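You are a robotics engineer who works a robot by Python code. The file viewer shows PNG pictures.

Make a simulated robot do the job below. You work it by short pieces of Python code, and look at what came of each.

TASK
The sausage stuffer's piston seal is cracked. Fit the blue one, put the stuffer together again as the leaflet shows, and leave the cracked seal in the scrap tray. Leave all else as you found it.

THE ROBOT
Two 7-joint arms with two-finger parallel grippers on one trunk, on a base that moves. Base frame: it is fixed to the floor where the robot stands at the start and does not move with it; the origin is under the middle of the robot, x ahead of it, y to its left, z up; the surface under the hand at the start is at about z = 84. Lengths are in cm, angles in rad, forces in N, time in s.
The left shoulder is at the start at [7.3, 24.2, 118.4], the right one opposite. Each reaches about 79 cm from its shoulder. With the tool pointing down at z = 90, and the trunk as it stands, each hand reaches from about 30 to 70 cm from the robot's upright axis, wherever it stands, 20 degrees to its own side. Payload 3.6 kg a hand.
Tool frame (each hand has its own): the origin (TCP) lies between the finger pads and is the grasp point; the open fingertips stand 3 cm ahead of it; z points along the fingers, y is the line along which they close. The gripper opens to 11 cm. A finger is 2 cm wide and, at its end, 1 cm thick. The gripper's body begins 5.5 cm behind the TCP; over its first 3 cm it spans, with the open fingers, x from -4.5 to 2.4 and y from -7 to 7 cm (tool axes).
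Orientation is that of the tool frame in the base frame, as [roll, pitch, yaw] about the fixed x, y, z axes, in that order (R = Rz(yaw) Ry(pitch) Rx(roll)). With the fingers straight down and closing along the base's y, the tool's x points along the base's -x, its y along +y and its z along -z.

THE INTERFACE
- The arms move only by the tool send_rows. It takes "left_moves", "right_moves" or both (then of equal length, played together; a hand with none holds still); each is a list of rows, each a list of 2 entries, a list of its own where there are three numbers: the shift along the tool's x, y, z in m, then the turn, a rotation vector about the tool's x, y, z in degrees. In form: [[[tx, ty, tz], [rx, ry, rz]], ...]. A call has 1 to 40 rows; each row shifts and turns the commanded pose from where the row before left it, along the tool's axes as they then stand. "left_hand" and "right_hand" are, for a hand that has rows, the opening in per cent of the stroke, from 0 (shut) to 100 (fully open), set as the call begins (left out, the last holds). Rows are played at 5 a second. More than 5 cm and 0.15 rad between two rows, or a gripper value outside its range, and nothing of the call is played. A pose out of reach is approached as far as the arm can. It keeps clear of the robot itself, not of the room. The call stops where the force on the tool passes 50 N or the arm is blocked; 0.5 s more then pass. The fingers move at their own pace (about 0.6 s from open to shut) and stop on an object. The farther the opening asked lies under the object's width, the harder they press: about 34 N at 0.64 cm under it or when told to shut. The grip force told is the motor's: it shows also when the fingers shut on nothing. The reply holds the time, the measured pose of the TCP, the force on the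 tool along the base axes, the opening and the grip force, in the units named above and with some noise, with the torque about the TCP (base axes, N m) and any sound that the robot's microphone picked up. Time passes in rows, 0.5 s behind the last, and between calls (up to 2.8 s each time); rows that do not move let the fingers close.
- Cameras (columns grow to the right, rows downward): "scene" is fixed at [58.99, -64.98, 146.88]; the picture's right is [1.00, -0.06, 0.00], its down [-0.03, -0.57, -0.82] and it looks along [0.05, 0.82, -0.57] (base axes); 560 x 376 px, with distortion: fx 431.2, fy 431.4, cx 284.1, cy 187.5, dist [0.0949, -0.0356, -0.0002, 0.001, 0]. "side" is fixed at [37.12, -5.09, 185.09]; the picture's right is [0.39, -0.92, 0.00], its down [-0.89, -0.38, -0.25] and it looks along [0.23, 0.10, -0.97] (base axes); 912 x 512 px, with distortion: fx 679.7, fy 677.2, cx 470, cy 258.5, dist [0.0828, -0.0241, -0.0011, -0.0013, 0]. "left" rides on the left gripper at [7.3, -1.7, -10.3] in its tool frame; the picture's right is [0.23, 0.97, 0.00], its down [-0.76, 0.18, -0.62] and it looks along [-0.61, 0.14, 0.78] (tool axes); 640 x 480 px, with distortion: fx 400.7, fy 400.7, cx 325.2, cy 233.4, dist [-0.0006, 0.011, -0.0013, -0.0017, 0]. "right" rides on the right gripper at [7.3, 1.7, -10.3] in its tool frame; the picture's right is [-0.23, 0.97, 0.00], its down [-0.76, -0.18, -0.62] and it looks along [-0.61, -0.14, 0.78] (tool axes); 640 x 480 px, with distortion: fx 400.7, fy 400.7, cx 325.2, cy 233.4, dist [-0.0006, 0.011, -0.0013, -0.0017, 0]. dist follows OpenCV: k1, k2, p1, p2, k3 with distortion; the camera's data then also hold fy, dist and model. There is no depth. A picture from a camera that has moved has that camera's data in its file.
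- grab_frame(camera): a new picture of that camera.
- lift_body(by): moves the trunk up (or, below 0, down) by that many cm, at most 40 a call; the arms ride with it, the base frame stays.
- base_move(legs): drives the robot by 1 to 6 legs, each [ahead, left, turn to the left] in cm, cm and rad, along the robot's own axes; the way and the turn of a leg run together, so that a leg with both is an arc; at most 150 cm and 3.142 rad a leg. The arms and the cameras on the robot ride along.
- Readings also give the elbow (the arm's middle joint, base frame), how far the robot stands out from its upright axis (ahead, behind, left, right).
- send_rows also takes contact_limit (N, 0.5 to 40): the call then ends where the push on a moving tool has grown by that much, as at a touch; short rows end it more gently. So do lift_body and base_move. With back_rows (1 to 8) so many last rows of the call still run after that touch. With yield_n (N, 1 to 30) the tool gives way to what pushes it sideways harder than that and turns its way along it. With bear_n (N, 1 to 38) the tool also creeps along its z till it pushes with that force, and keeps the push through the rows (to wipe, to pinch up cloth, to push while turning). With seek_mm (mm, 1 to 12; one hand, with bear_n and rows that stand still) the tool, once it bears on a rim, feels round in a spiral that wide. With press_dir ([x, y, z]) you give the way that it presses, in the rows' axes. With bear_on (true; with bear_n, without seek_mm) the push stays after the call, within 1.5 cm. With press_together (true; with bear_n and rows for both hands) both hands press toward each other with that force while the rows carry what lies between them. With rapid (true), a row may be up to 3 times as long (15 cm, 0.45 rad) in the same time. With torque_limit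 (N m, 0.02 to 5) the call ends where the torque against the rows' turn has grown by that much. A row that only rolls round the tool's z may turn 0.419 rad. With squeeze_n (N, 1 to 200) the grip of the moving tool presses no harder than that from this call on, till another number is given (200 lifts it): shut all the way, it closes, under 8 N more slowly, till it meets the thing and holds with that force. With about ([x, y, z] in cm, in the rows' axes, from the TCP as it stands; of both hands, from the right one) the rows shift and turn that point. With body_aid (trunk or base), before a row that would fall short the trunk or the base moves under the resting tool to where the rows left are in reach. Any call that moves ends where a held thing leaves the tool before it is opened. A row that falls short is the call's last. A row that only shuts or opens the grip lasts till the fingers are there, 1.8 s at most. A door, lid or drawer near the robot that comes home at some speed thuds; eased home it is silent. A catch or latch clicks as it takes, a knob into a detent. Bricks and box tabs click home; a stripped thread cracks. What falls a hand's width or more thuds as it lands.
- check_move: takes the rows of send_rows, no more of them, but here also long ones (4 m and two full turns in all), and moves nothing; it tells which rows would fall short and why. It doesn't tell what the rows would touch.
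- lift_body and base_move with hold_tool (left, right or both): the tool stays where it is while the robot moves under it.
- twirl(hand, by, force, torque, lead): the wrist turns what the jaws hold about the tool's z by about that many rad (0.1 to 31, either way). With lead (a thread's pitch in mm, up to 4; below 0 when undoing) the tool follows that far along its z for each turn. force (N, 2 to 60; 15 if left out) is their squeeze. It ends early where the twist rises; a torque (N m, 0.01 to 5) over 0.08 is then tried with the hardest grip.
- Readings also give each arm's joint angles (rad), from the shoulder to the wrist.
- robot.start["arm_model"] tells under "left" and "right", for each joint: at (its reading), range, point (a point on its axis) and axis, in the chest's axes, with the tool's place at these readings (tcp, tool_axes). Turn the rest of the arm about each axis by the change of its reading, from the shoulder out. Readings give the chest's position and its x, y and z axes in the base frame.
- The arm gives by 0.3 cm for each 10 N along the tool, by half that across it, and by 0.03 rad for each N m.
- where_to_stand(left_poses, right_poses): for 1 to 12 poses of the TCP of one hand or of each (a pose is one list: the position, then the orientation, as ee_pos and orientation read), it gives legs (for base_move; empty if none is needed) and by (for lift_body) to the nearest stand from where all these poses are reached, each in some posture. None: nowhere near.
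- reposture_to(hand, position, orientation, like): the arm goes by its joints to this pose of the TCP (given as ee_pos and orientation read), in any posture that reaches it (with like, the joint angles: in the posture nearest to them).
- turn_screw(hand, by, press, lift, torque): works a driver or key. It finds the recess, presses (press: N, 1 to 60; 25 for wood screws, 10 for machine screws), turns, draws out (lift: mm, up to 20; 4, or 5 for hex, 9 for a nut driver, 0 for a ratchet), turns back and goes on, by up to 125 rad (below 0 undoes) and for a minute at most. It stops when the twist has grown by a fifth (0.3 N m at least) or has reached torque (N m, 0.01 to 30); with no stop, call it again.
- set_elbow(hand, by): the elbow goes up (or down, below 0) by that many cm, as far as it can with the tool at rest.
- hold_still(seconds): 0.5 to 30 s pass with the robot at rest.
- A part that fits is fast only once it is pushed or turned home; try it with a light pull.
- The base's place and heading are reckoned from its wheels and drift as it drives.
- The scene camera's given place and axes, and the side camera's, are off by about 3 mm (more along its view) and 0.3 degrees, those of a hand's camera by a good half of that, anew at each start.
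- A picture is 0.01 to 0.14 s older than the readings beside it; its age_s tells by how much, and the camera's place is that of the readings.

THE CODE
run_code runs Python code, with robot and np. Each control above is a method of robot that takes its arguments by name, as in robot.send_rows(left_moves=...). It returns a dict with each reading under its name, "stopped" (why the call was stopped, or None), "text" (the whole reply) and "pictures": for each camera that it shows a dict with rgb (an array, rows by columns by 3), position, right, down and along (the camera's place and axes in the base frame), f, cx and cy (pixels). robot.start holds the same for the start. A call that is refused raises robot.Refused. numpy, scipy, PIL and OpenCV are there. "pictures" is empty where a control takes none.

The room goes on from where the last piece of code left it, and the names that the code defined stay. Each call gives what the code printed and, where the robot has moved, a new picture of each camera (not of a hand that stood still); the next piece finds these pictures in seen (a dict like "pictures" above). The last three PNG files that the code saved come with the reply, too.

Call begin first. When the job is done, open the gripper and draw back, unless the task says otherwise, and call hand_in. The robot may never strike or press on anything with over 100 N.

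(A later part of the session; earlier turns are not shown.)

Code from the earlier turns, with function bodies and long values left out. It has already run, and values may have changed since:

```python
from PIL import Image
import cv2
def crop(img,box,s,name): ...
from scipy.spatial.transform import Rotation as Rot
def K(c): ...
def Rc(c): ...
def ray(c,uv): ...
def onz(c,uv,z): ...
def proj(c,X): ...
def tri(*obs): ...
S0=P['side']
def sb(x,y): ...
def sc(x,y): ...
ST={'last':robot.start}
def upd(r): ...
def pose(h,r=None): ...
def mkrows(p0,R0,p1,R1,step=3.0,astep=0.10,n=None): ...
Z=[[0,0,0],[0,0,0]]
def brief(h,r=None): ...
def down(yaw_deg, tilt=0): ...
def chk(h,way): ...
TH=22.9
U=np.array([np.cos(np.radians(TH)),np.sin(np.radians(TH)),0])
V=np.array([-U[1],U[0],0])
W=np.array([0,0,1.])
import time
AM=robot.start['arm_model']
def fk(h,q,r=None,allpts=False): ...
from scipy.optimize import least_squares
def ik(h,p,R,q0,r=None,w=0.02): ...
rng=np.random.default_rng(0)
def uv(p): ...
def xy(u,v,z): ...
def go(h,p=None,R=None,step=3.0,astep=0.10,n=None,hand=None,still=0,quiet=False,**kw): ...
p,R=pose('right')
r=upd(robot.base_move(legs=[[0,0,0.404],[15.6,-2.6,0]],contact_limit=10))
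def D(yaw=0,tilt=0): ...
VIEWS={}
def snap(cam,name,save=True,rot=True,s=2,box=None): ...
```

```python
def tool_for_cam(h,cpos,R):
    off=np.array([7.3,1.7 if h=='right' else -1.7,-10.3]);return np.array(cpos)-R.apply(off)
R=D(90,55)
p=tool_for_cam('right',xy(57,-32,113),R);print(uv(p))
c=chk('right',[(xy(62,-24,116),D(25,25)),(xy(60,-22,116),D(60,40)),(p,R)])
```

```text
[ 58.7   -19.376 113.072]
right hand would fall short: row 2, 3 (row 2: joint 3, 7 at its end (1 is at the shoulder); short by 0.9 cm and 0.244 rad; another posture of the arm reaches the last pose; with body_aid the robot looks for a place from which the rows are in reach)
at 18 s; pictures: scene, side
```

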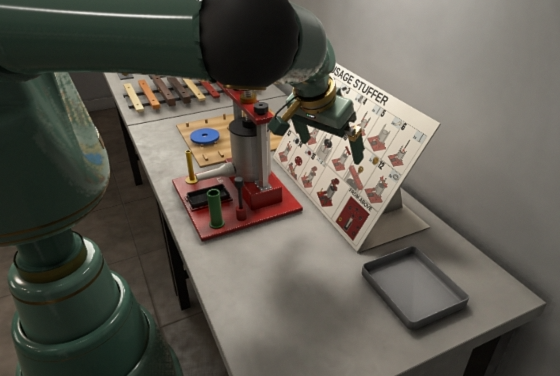

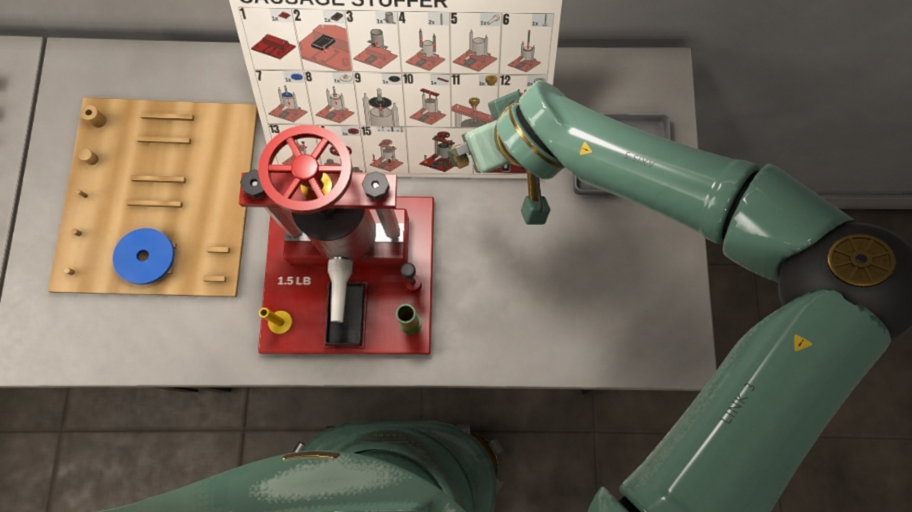

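```python
def margin(h,q):
    rg=np.array(AM[h]['range']);return np.minimum(q-rg[:,0],rg[:,1]-q).min()
def ikall(h,p,R,n=25,show=True):
    rg=np.array(AM[h]['range']);mid=rg.mean(1);half=(rg[:,1]-rg[:,0])/2;out=[]
    for i in range(n):
        def f(q):
            a,B=fk(h,q);return np.r_[(a-p),20*(B.inv()*R).as_rotvec(),0.3*((q-mid)/half)**3]
        s=least_squares(f,rng.uniform(rg[:,0]+.02,rg[:,1]-.02),bounds=(rg[:,0]+.01,rg[:,1]-.01),max_nfev=60)
        if np.linalg.norm(s.fun[:6])<.15 and not any(np.abs(s.x-o).max()<.3 for o in out): out.append(s.x)
    out.sort(key=lambda q:-margin(h,q))
    if show:
        for q in out: print('  ',q.round(2),'m',round(margin(h,q),2),'elbow',uv(fk(h,q,allpts=True)[3]).round(0))
    return out
t=time.time()
print(ST['last']['right_joint angles'],ST['last']['chest position'])
for h in('right','left'):
    print(h,'top');ikall(h,xy(60.3,-1.2,115),D(0))
print('side');ikall('right',p,R)
print('board');ikall('left',xy(60,28,90),D(0))
print(time.time()-t)
```

```text
[1.731, 0.812, -2.025, 1.794, -2.135, 0.99, -2.69] [16.49, 4.69, 134.45]
right top
   [ 1.64  0.19 -1.61  1.51  2.19 -1.86  1.93] m 0.59 elbow [ 51. -29. 135.]
left top
   [ 1.63  0.18 -1.6   1.49  2.18 -1.87  1.88] m 0.58 elbow [ 49.  26. 135.]
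   [ 1.81  0.15 -1.84  1.49 -1.83  1.61 -2.36] m 0.55 elbow [ 49.  25. 140.]
   [ 1.15  0.03 -0.95  1.49  2.84  2.85  2.99] m 0.01 elbow [ 47.  22. 122.]
side
   [ 1.05  1.08 -1.19  1.82 -1.31  1.13  1.7 ] m 0.69 elbow [ 35. -52. 126.]
   [ 0.58  0.81 -0.46  1.82  2.25 -1.6  -0.5 ] m 0.61 elbow [ 34. -48. 116.]
   [-0.95  2.45  0.31  1.82 -2.5  -0.8  -2.04] m 0.12 elbow [ 42. -45. 145.]
   [ 2.06 -0.27  2.56  1.82  0.92  1.95 -0.36] m 0.01 elbow [ 48. -19. 145.]
board
   [ 0.78  0.73 -1.11  1.43  1.49 -1.61  1.07] m 1.08 elbow [ 36.  41. 117.]
   [ 0.48  0.5  -0.51  1.43  1.28 -1.98  0.99] m 0.89 elbow [ 32.  36. 110.]
   [ 0.38  0.16 -0.05  1.43  0.95 -2.2   0.77] m 0.57 elbow [ 31.  27. 106.]
   [ 1.32  0.75 -1.97  1.43 -2.04  1.12 -2.69] m 0.32 elbow [ 41.  42. 126.]
   [ 1.58 -0.37  2.44  1.43  1.25  0.8   1.88] m 0.03 elbow [ 48.  13. 131.]
   [ 1.57 -0.37  2.44  1.43 -1.47 -0.81 -0.84] m 0.03 elbow [ 48.  13. 131.]
9.069636821746826
at 18 s; pictures: none, as the robot has not moved
```

```python
def repost(h,p,R,like):
    q,e=ik(h,np.array(p),R,like);print('ik',q.round(2),round(e,2))
    r=upd(robot.reposture_to(hand=h,position=list(map(float,p)),orientation=R.as_euler('xyz').tolist(),like=q.tolist()));brief(h);print(r[h+'_joint angles'],uv(r[h+'_elbow']),r['chest position']);return r
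go('right',xy(62,-26,120),D(15,15));go('right',xy(54,-32,132),D(0,0))
repost('right',xy(54,-32,132),D(30,20),[1.2,0.8,-1.2,1.8,2.0,-1.8,1.0])
go('left',xy(54,36,128),D(0,0))
repost('left',xy(54,34,130),D(0,0),[1.5,0.8,-1.4,1.8,2.0,-2.0,1.3])
```

```text
right p=[67.05, 0.12, 120.03] o=[3.14, 0.268, -2.477] F=[-0.7, -0.2, -0.4] T=[0.01, -0.03, 0.01] w=11.02 g=0.1 stop=None
right p=[62.31, -8.29, 132.07] o=[3.141, 0.005, -2.744] F=[-0.5, 0.6, -0.3] T=[0.04, 0.0, 0.0] w=11.02 g=0.0 stop=None
ik [ 1.63  1.26 -1.03  2.15  2.48 -2.12  1.15] 0.0
right p=[62.21, -8.57, 132.01] o=[3.141, 0.352, -2.217] F=[0.2, 0.1, -0.5] T=[0.01, -0.01, 0.01] w=11.02 g=0.1 stop=None
[1.707, 1.272, -1.091, 2.143, 2.489, -2.103, 1.136] [ 31.641 -54.899 136.42 ] [16.57, 4.7, 134.13]
left p=[35.78, 54.2, 128.01] o=[3.141, 0.001, -2.739] F=[0.0, 0.4, 0.5] T=[-0.01, 0.01, 0.0] w=11.02 g=0.0 stop=None
ik [ 2.02  1.16 -1.57  1.86  2.74 -2.39  1.62] 0.0
left p=[36.49, 52.37, 129.9] o=[-3.14, 0.001, -2.744] F=[-0.2, 0.5, -0.2] T=[0.0, 0.0, 0.01] w=11.02 g=0.0 stop=None
[1.887, 1.175, -1.491, 1.888, 2.667, -2.356, 1.6] [ 31.691  49.966 140.43 ] [16.27, 4.51, 135.98]
at 32 s; pictures: scene, right, left, side
```

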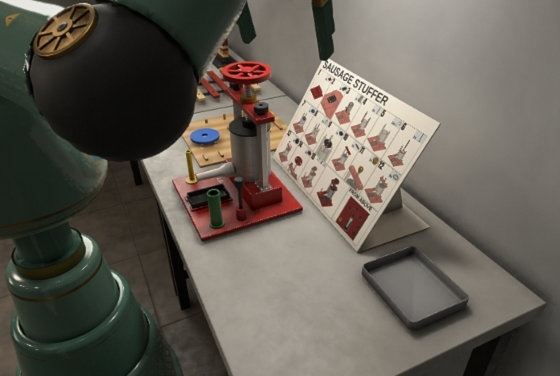

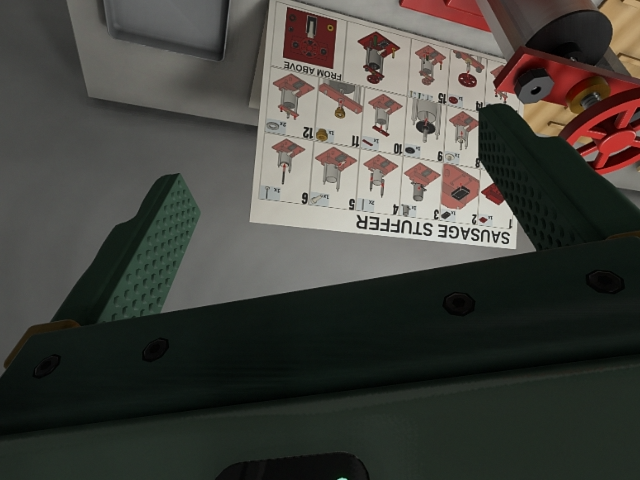

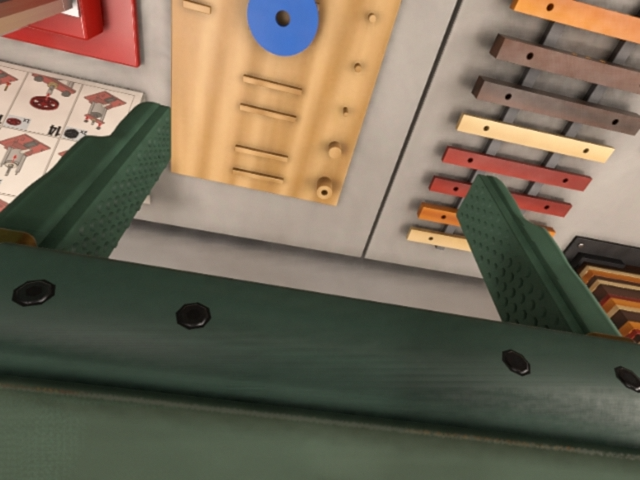

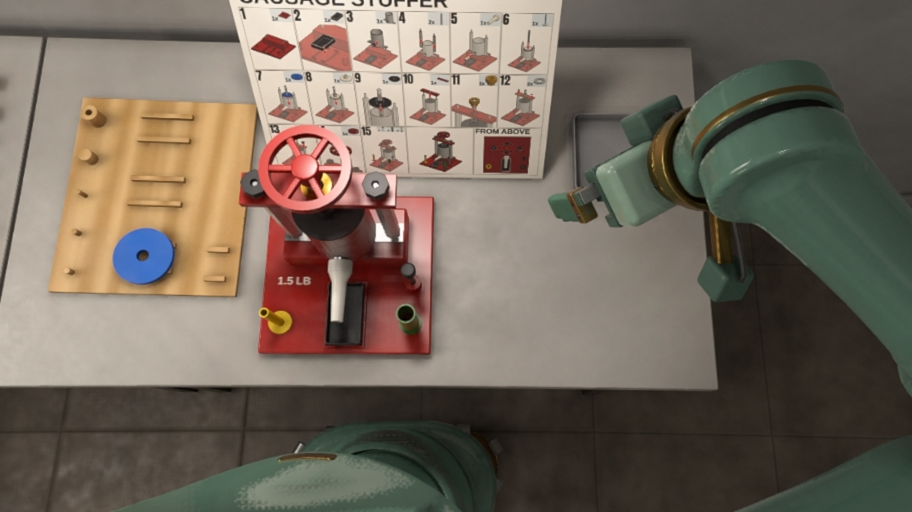

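```python
snap('left','l1',save=False);snap('right','r1',save=False)
R=D(90,55);p=xy(58.7,-19.4,112)
way=[(xy(56,-28,120),D(70,45)),(p,R)]
c=robot.check_move(right_moves=sum([mkrows(*a,*b,n=1) for a,b in zip([pose('right')]+way,way)],[]));print(c['text'][:200])
if 'every row' in c['text']:
    for w in way: go('right',*w)
    snap('right','rs1',box=(100,0,600,300),s=3);print(ST['last']['right_joint angles'])
```

```text
every row is in reach
right p=[62.63, -3.96, 119.83] o=[-3.139, 0.787, -1.525] F=[-0.2, -0.4, 0.9] T=[-0.01, 0.0, -0.01] w=11.02 g=0.0 stop=None
right p=[61.65, 4.9, 112.13] o=[3.139, 0.958, -1.168] F=[-0.9, 0.6, 0.7] T=[0.0, -0.01, 0.03] w=11.02 g=0.1 stop=None
[0.754, 0.972, -0.801, 1.808, 2.32, -1.325, -0.695]
at 36 s; pictures: scene, right, side, rs1.png
```

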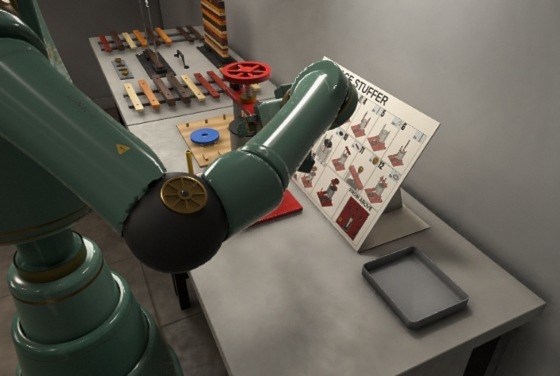

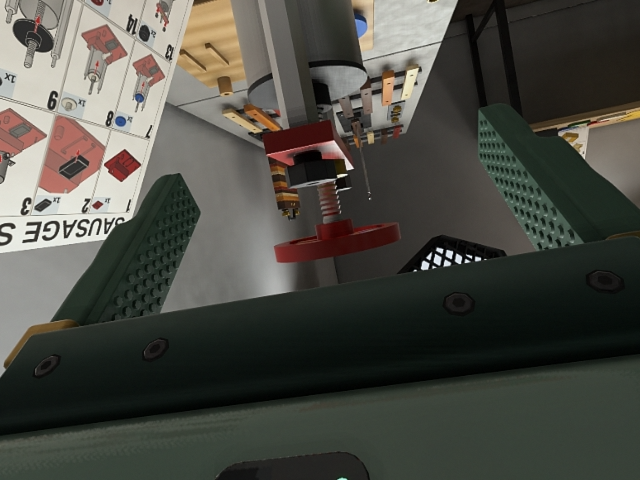

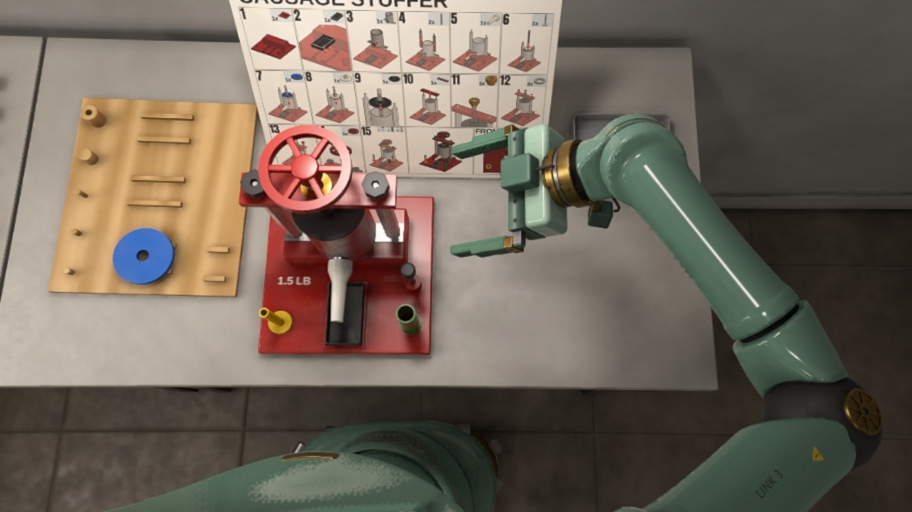

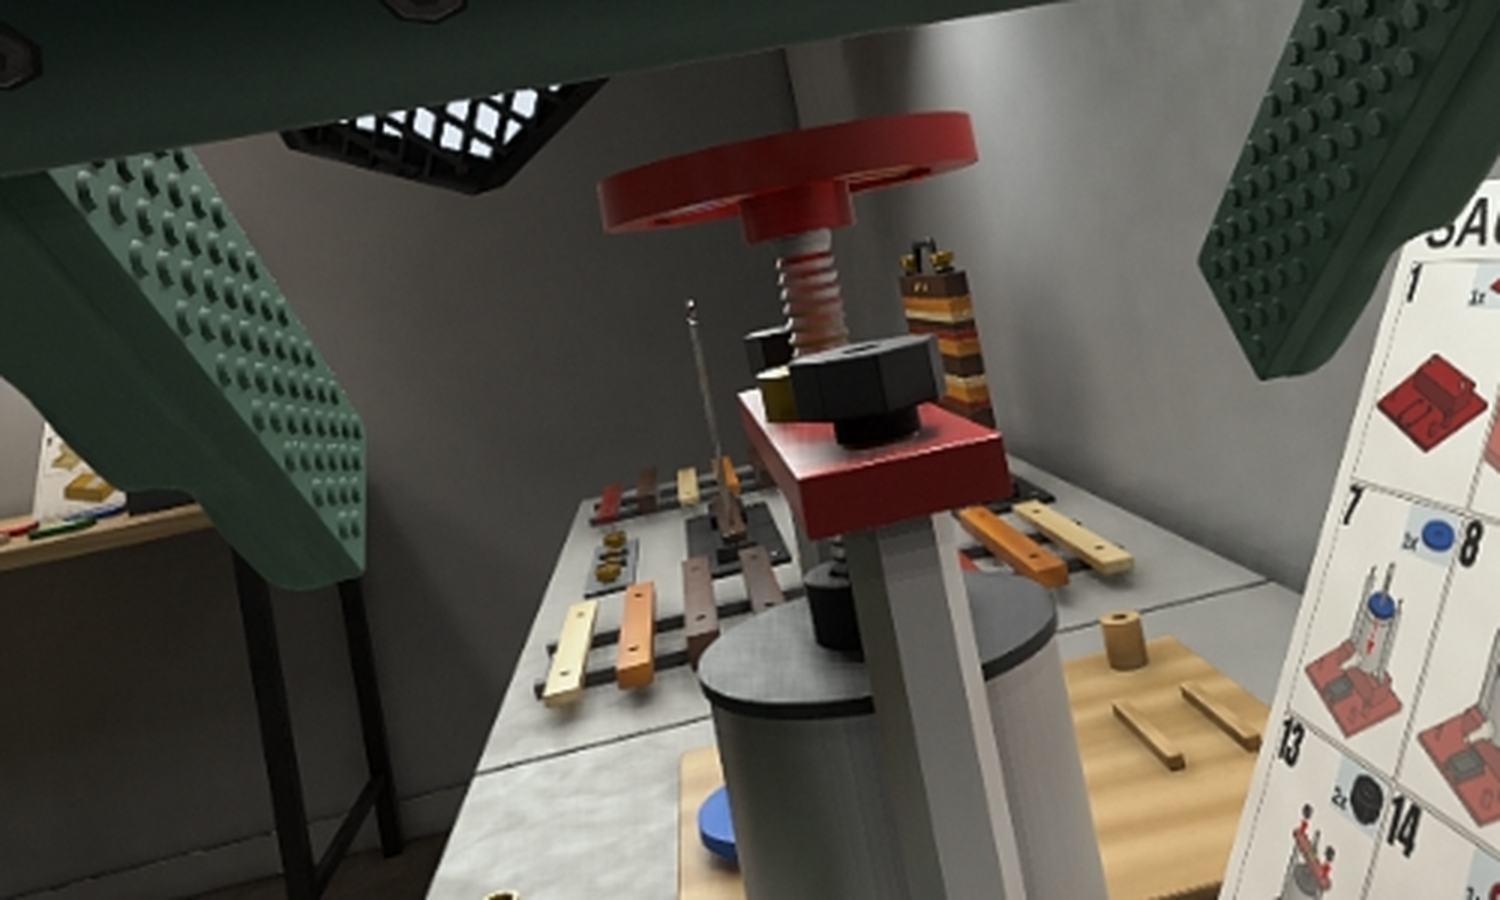

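```python
from PIL import ImageDraw
def virt(c,target,half,px=900,gain=1.0,up=None,name=None,gam=1.0):
    # upright virtual camera at c's place aimed at target; half = half width (cm) at the target
    o=np.array(c['position'],float);a=np.array(target,float)-o;d=np.linalg.norm(a);a/=d
    upv=W if up is None else up
    rt=np.cross(a,upv);rt/=np.linalg.norm(rt);dn=np.cross(a,rt);f=px/2*d/half
    X,Y=np.meshgrid(np.arange(px)-px/2,np.arange(px)-px/2)
    dirs=a+X[...,None]/f*rt+Y[...,None]/f*dn
    m=proj(c,o+dirs.reshape(-1,3)*20).reshape(px,px,2).astype(np.float32)
    img=cv2.remap(c['rgb'],m[...,0],m[...,1],cv2.INTER_CUBIC)
    img=(np.clip((img/255.*gain)**gam,0,1)*255).astype(np.uint8)
    v=dict(position=o,right=rt,down=dn,along=a,f=f,fy=f,cx=px/2,cy=px/2,dist=np.zeros(5),rgb=img)
    if name: Image.fromarray(img).save(name+'.png');VIEWS[name]=v
    return v
def path(h,way,**kw):
    c=robot.check_move(**{h+'_moves':sum([mkrows(*a,*b,n=1) for a,b in zip([pose(h)]+way,way)],[])})
    if 'every row' not in c['text']: print('NOT IN REACH',c['text'][:400]);return False
    for w in way:
        r=go(h,*w,quiet=True,**kw)
        if r['stopped']: brief(h);return False
    brief(h);return True
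virt(VIEWS['rs1'],xy(60.3,-8,109),4,name='v1',gam=.6)
R=D(50,55);p=tool_for_cam('right',xy(47,-19,112),R);print(uv(p))
path('right',[(xy(55,-21,113),D(70,55)),(xy(50,-15,112),R)])
c=snap('right','rs2',save=False);virt(c,xy(60.3,-3,110),8,name='v2',gam=.6,px=1100)
```

```text
[ 56.417 -10.422 112.072]
NOT IN REACH right hand would fall short: row 2 (row 2: joint 4 at its end (1 is at the shoulder); short by 0.6 cm and 0.017 rad; the last pose is in reach with the trunk moved by 5.0 cm; with body_aid the robot looks for a place from which the rows are in reach)
at 36 s; pictures: scene, side, v1.png, v2.png
```

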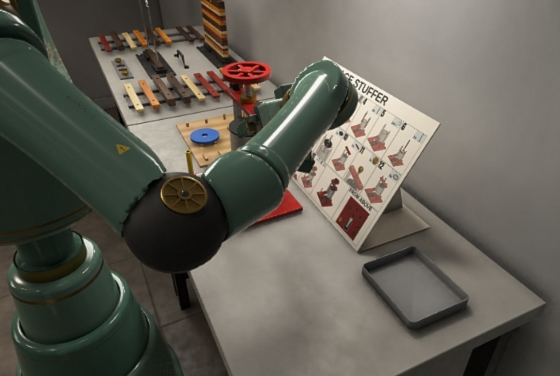

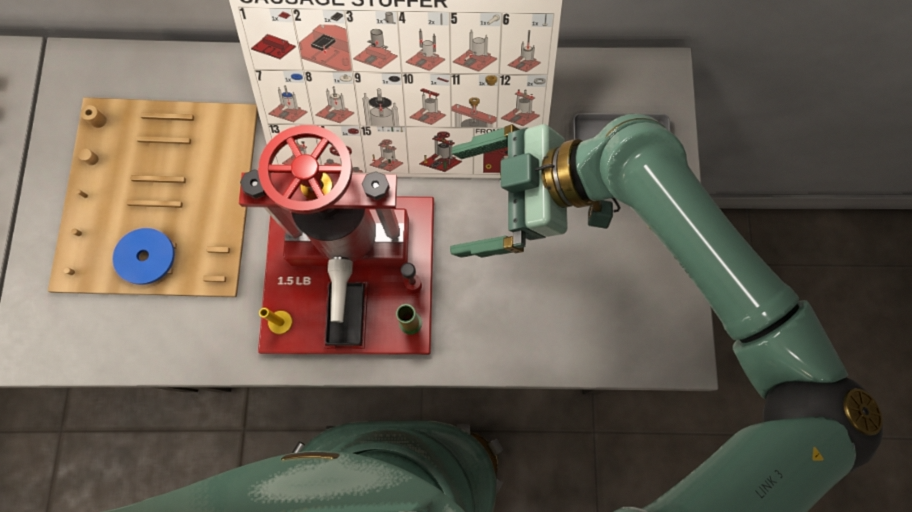

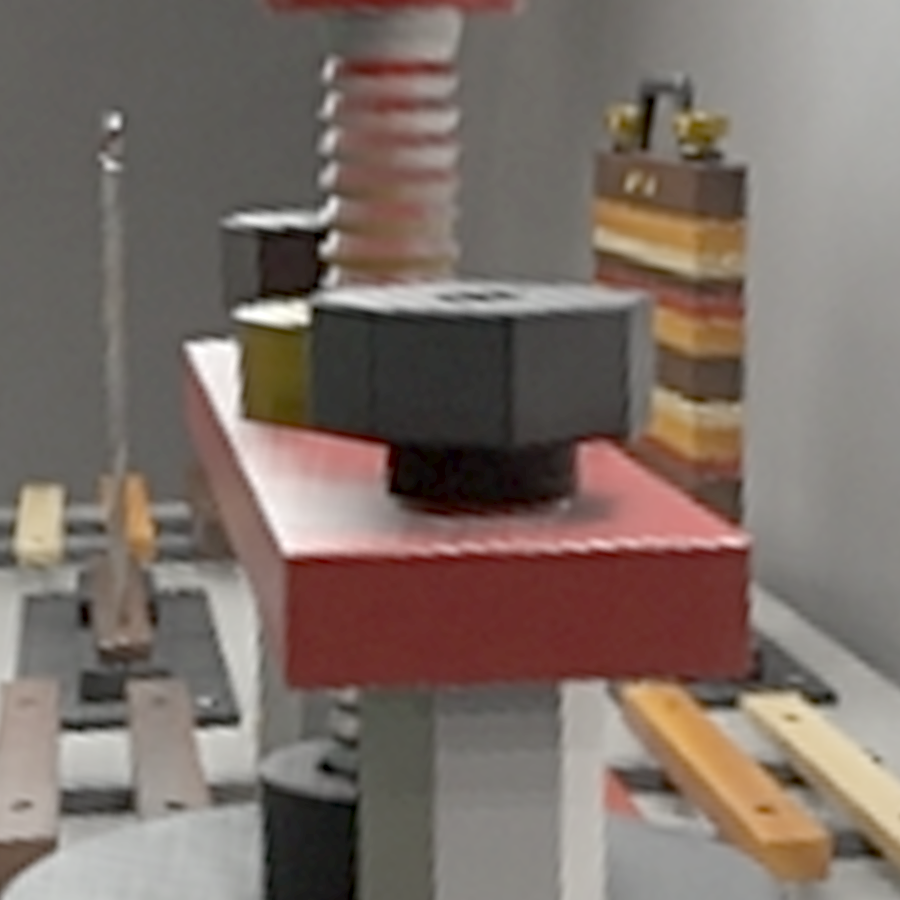

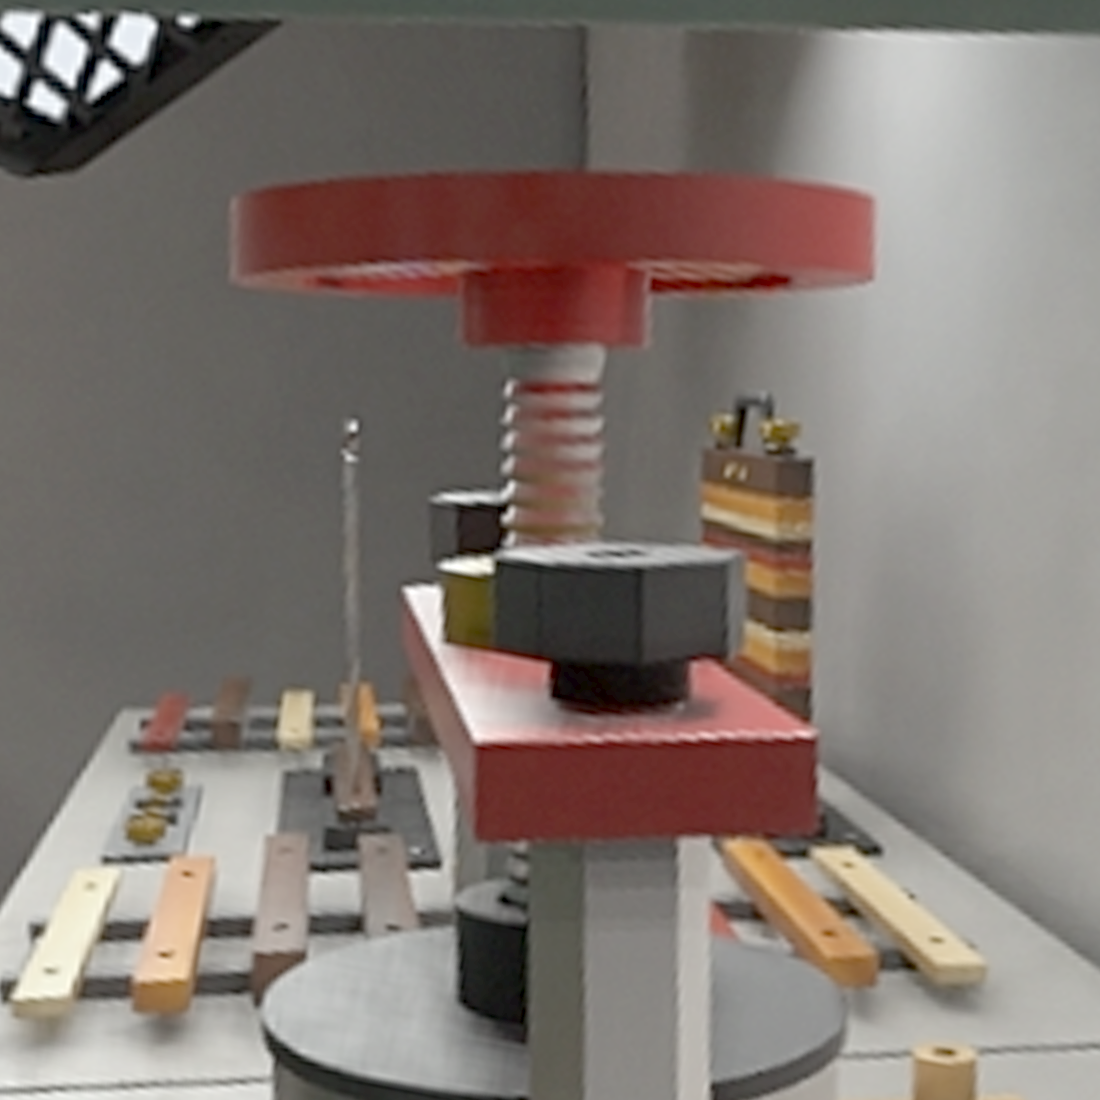

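```python
go('right',xy(56,-30,116),D(75,50))
rs=[robot.grab_frame(camera='left') for i in range(6)]
print([k for k in rs[0]])
print(np.array([r['pictures']['left']['position'] for r in rs]));print(np.array([r['pictures']['left']['along'] for r in rs]))
if 'left_ee_pos' in rs[0]: print(np.array([r['left_ee_pos']+r['left_orientation'] for r in rs]))
path('left',[(xy(62,30,112),D(0,0))])
snap('left','lb1',s=2)
path('left',[(xy(66,34,100),D(-60,25))])
snap('left','lb2',s=2);print(ST['last']['left_joint angles'])
```

```text
right p=[63.05, -5.96, 115.95] o=[-3.138, 0.874, -1.432] F=[-0.6, -0.3, 0.0] T=[-0.03, 0.04, -0.02] w=11.02 g=0.1 stop=None
['stopped', 'text', 'taken', 'pictures']
[[ 30.51  48.18 140.26]
 [ 30.51  48.18 140.26]
 [ 30.51  48.18 140.26]
 [ 30.51  48.18 140.26]
 [ 30.51  48.18 140.26]
 [ 30.51  48.18 140.26]]
[[ 0.505  0.364 -0.782]
 [ 0.505  0.364 -0.782]
 [ 0.505  0.364 -0.782]
 [ 0.505  0.364 -0.782]
 [ 0.505  0.364 -0.782]
 [ 0.505  0.364 -0.782]]
left p=[45.45, 51.6, 112.19] o=[3.134, -0.005, -2.742] F=[-0.5, -0.7, -0.4] T=[-0.03, 0.01, 0.01] w=11.02 g=0.1 stop=None
left p=[47.62, 56.99, 99.65] o=[3.135, 0.444, 2.491] F=[-0.7, -0.3, -0.1] T=[-0.02, 0.04, 0.02] w=11.02 g=0.0 stop=None
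[0.935, 0.96, -1.098, 1.34, 1.922, -1.269, -0.517]
at 43 s; pictures: scene, right, left, side, lb1.png, lb2.png
```

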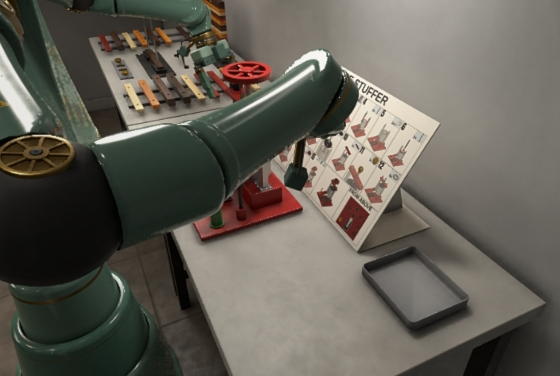

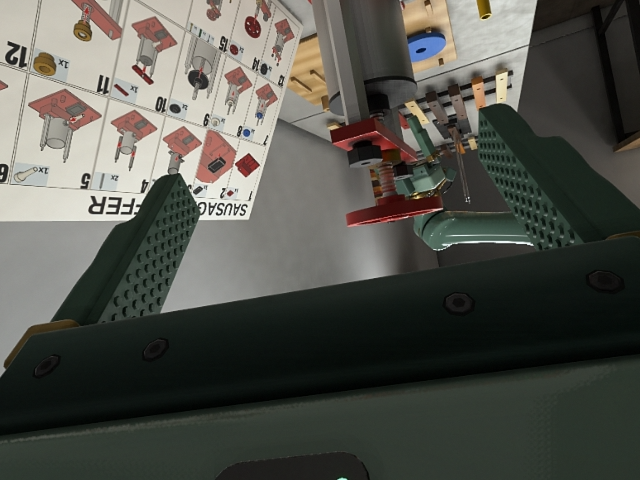

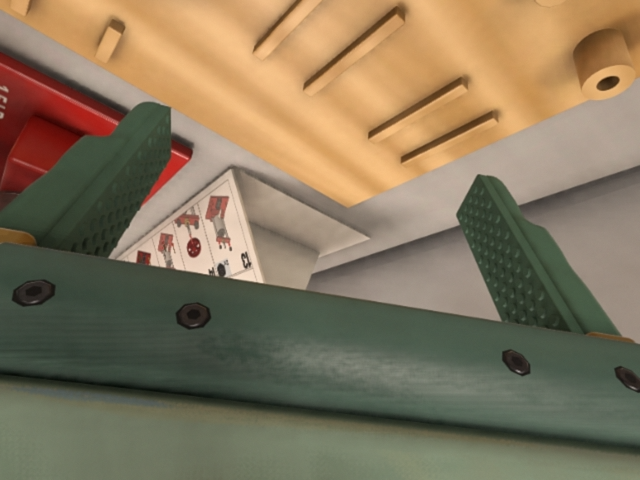

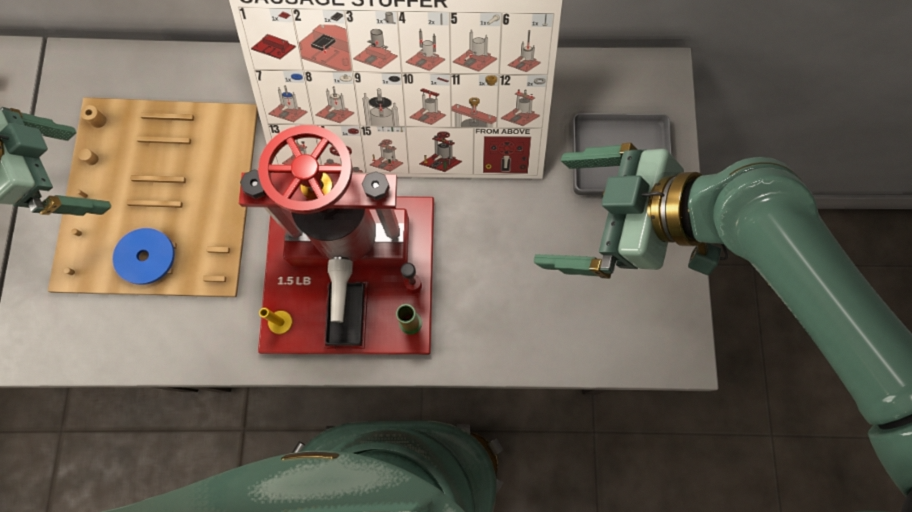

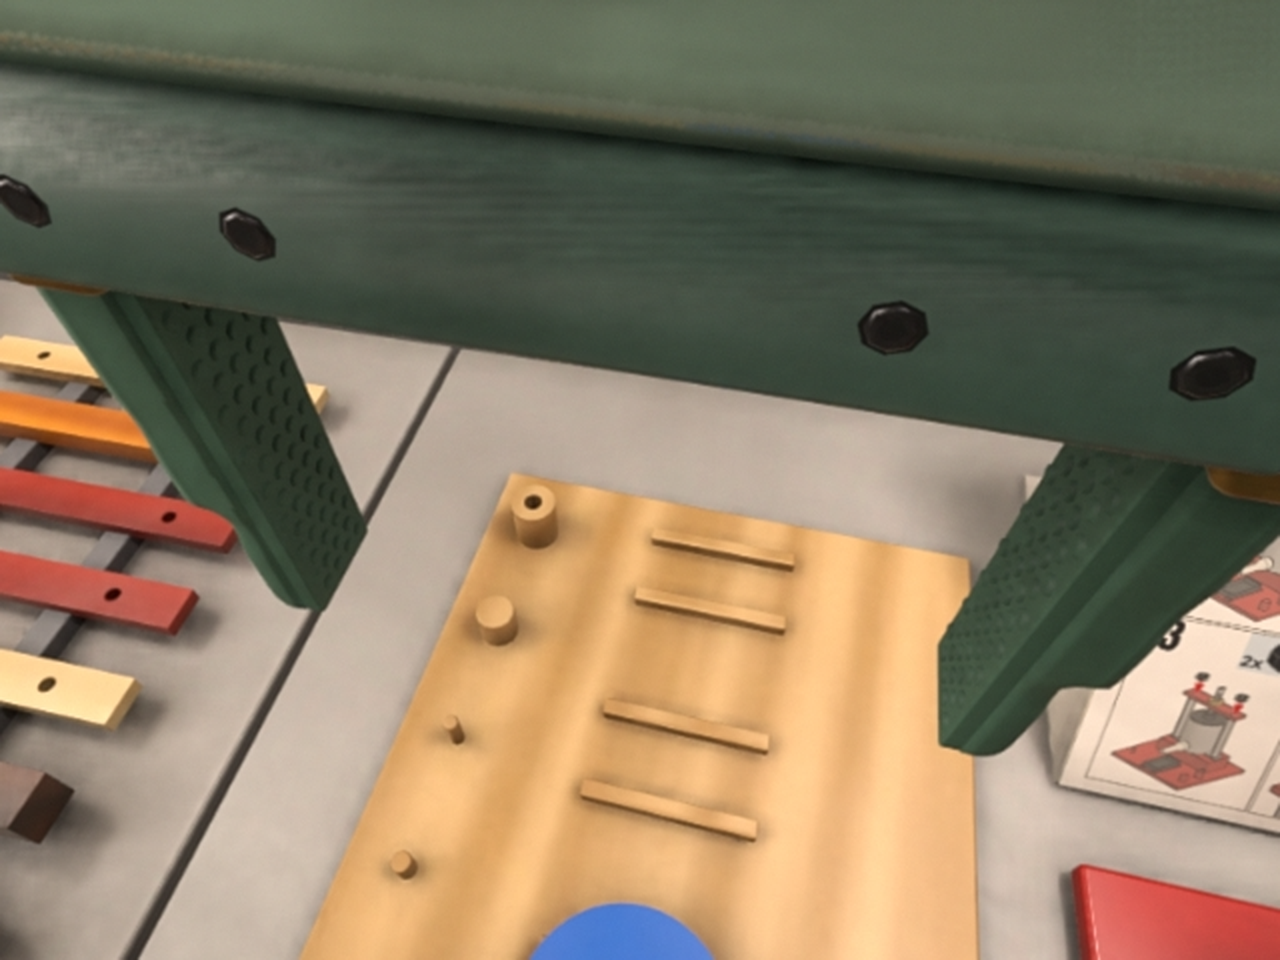

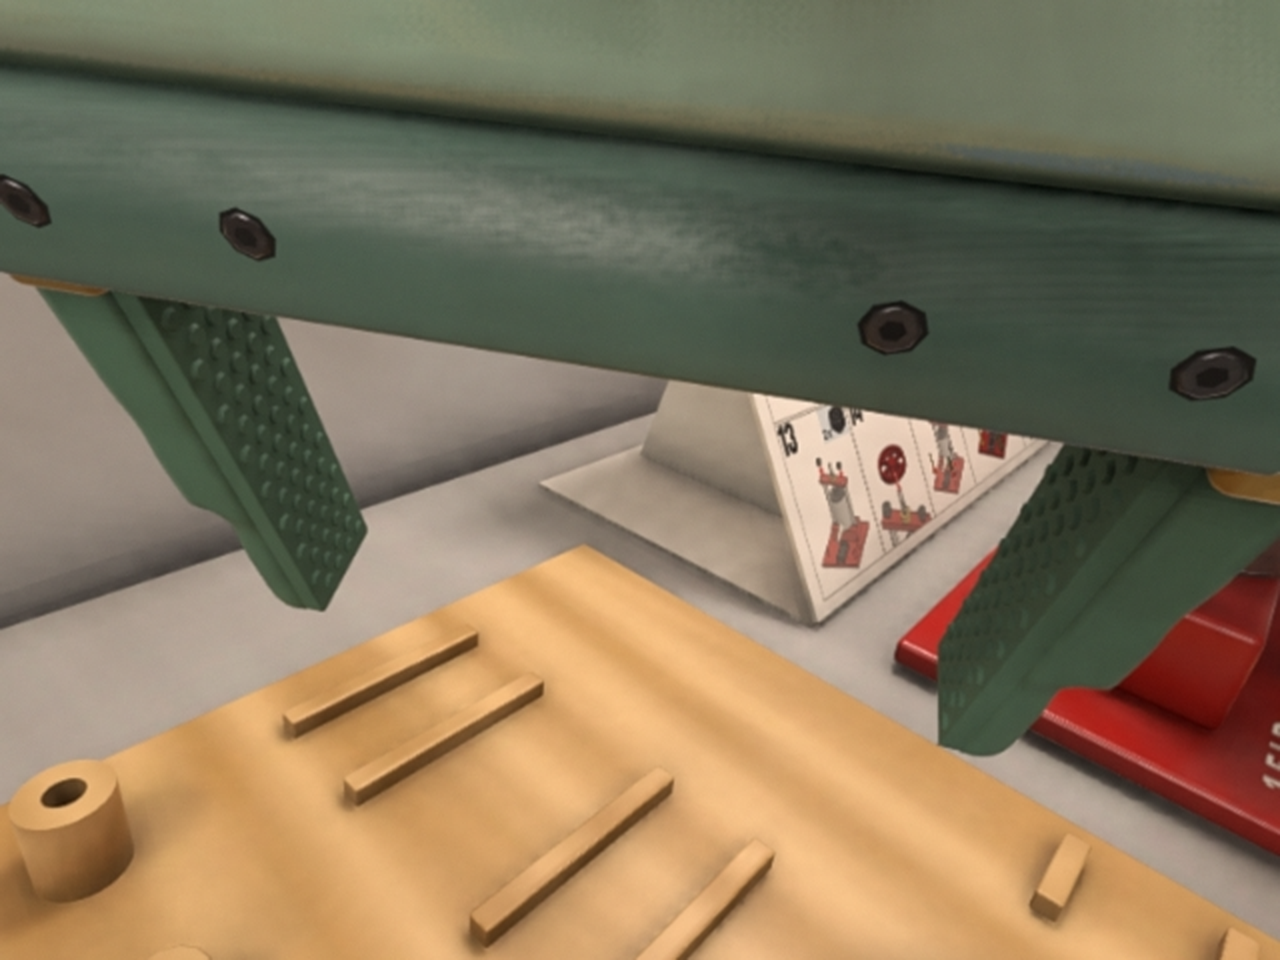

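```python
def settle(h,n=2):
    ps=[];Rs=[]
    for i in range(n):
        r=upd(robot.hold_still(seconds=0.5));p,R=pose(h);ps.append(p);Rs.append(R.as_quat())
    return np.mean(ps,0),Rot.from_quat(Rs).mean(),np.array(ps)
def shot(h,name,n=2):
    p,R,ps=settle(h,n);c=snap(h,name,save=False);c['tool']=(p,R);c['hand']=h;return c
ok=path('left',[(xy(62,32,112),D(-30,10)),(xy(58,25,126),D(0,0)),(xy(58,-1,126),D(0,0))])
print(settle('left',4)[2])
shot('left','c1')
ok=ok and path('left',[(xy(60,3,126),D(-90,0))]);shot('left','c2');print(ST['last']['left_joint angles'])
ok=ok and path('left',[(xy(62,0,126),D(-170,0))]);shot('left','c3');print(ST['last']['left_joint angles'])
for n in('c1','c2','c3'): Image.fromarray(VIEWS[n]['rgb'][:340]).resize((1600,850),Image.LANCZOS).save(n+'.png')
```

```text
left p=[53.89, 21.77, 126.02] o=[-3.141, -0.003, -2.746] F=[0.3, 0.4, 0.2] T=[-0.01, -0.01, -0.03] w=11.02 g=0.1 stop=None
[[ 53.88  21.74 126.02]
 [ 53.88  21.74 126.02]
 [ 53.89  21.73 126.02]
 [ 53.89  21.73 126.02]]
left p=[53.95, 26.13, 126.08] o=[-3.141, 0.003, 1.974] F=[0.7, -0.8, -0.1] T=[0.03, -0.03, 0.0] w=11.02 g=0.0 stop=None
[1.63, 0.271, -1.267, 1.562, 2.496, -2.398, 0.616]
left p=[57.08, 24.15, 125.96] o=[-3.138, -0.004, 0.57] F=[1.1, 0.1, 0.3] T=[-0.01, -0.05, 0.0] w=11.02 g=0.0 stop=None
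[1.616, 0.141, -1.239, 1.389, 2.45, -2.443, -0.817]
at 61 s; pictures: scene, left, side, c1.png, c2.png, c3.png
```

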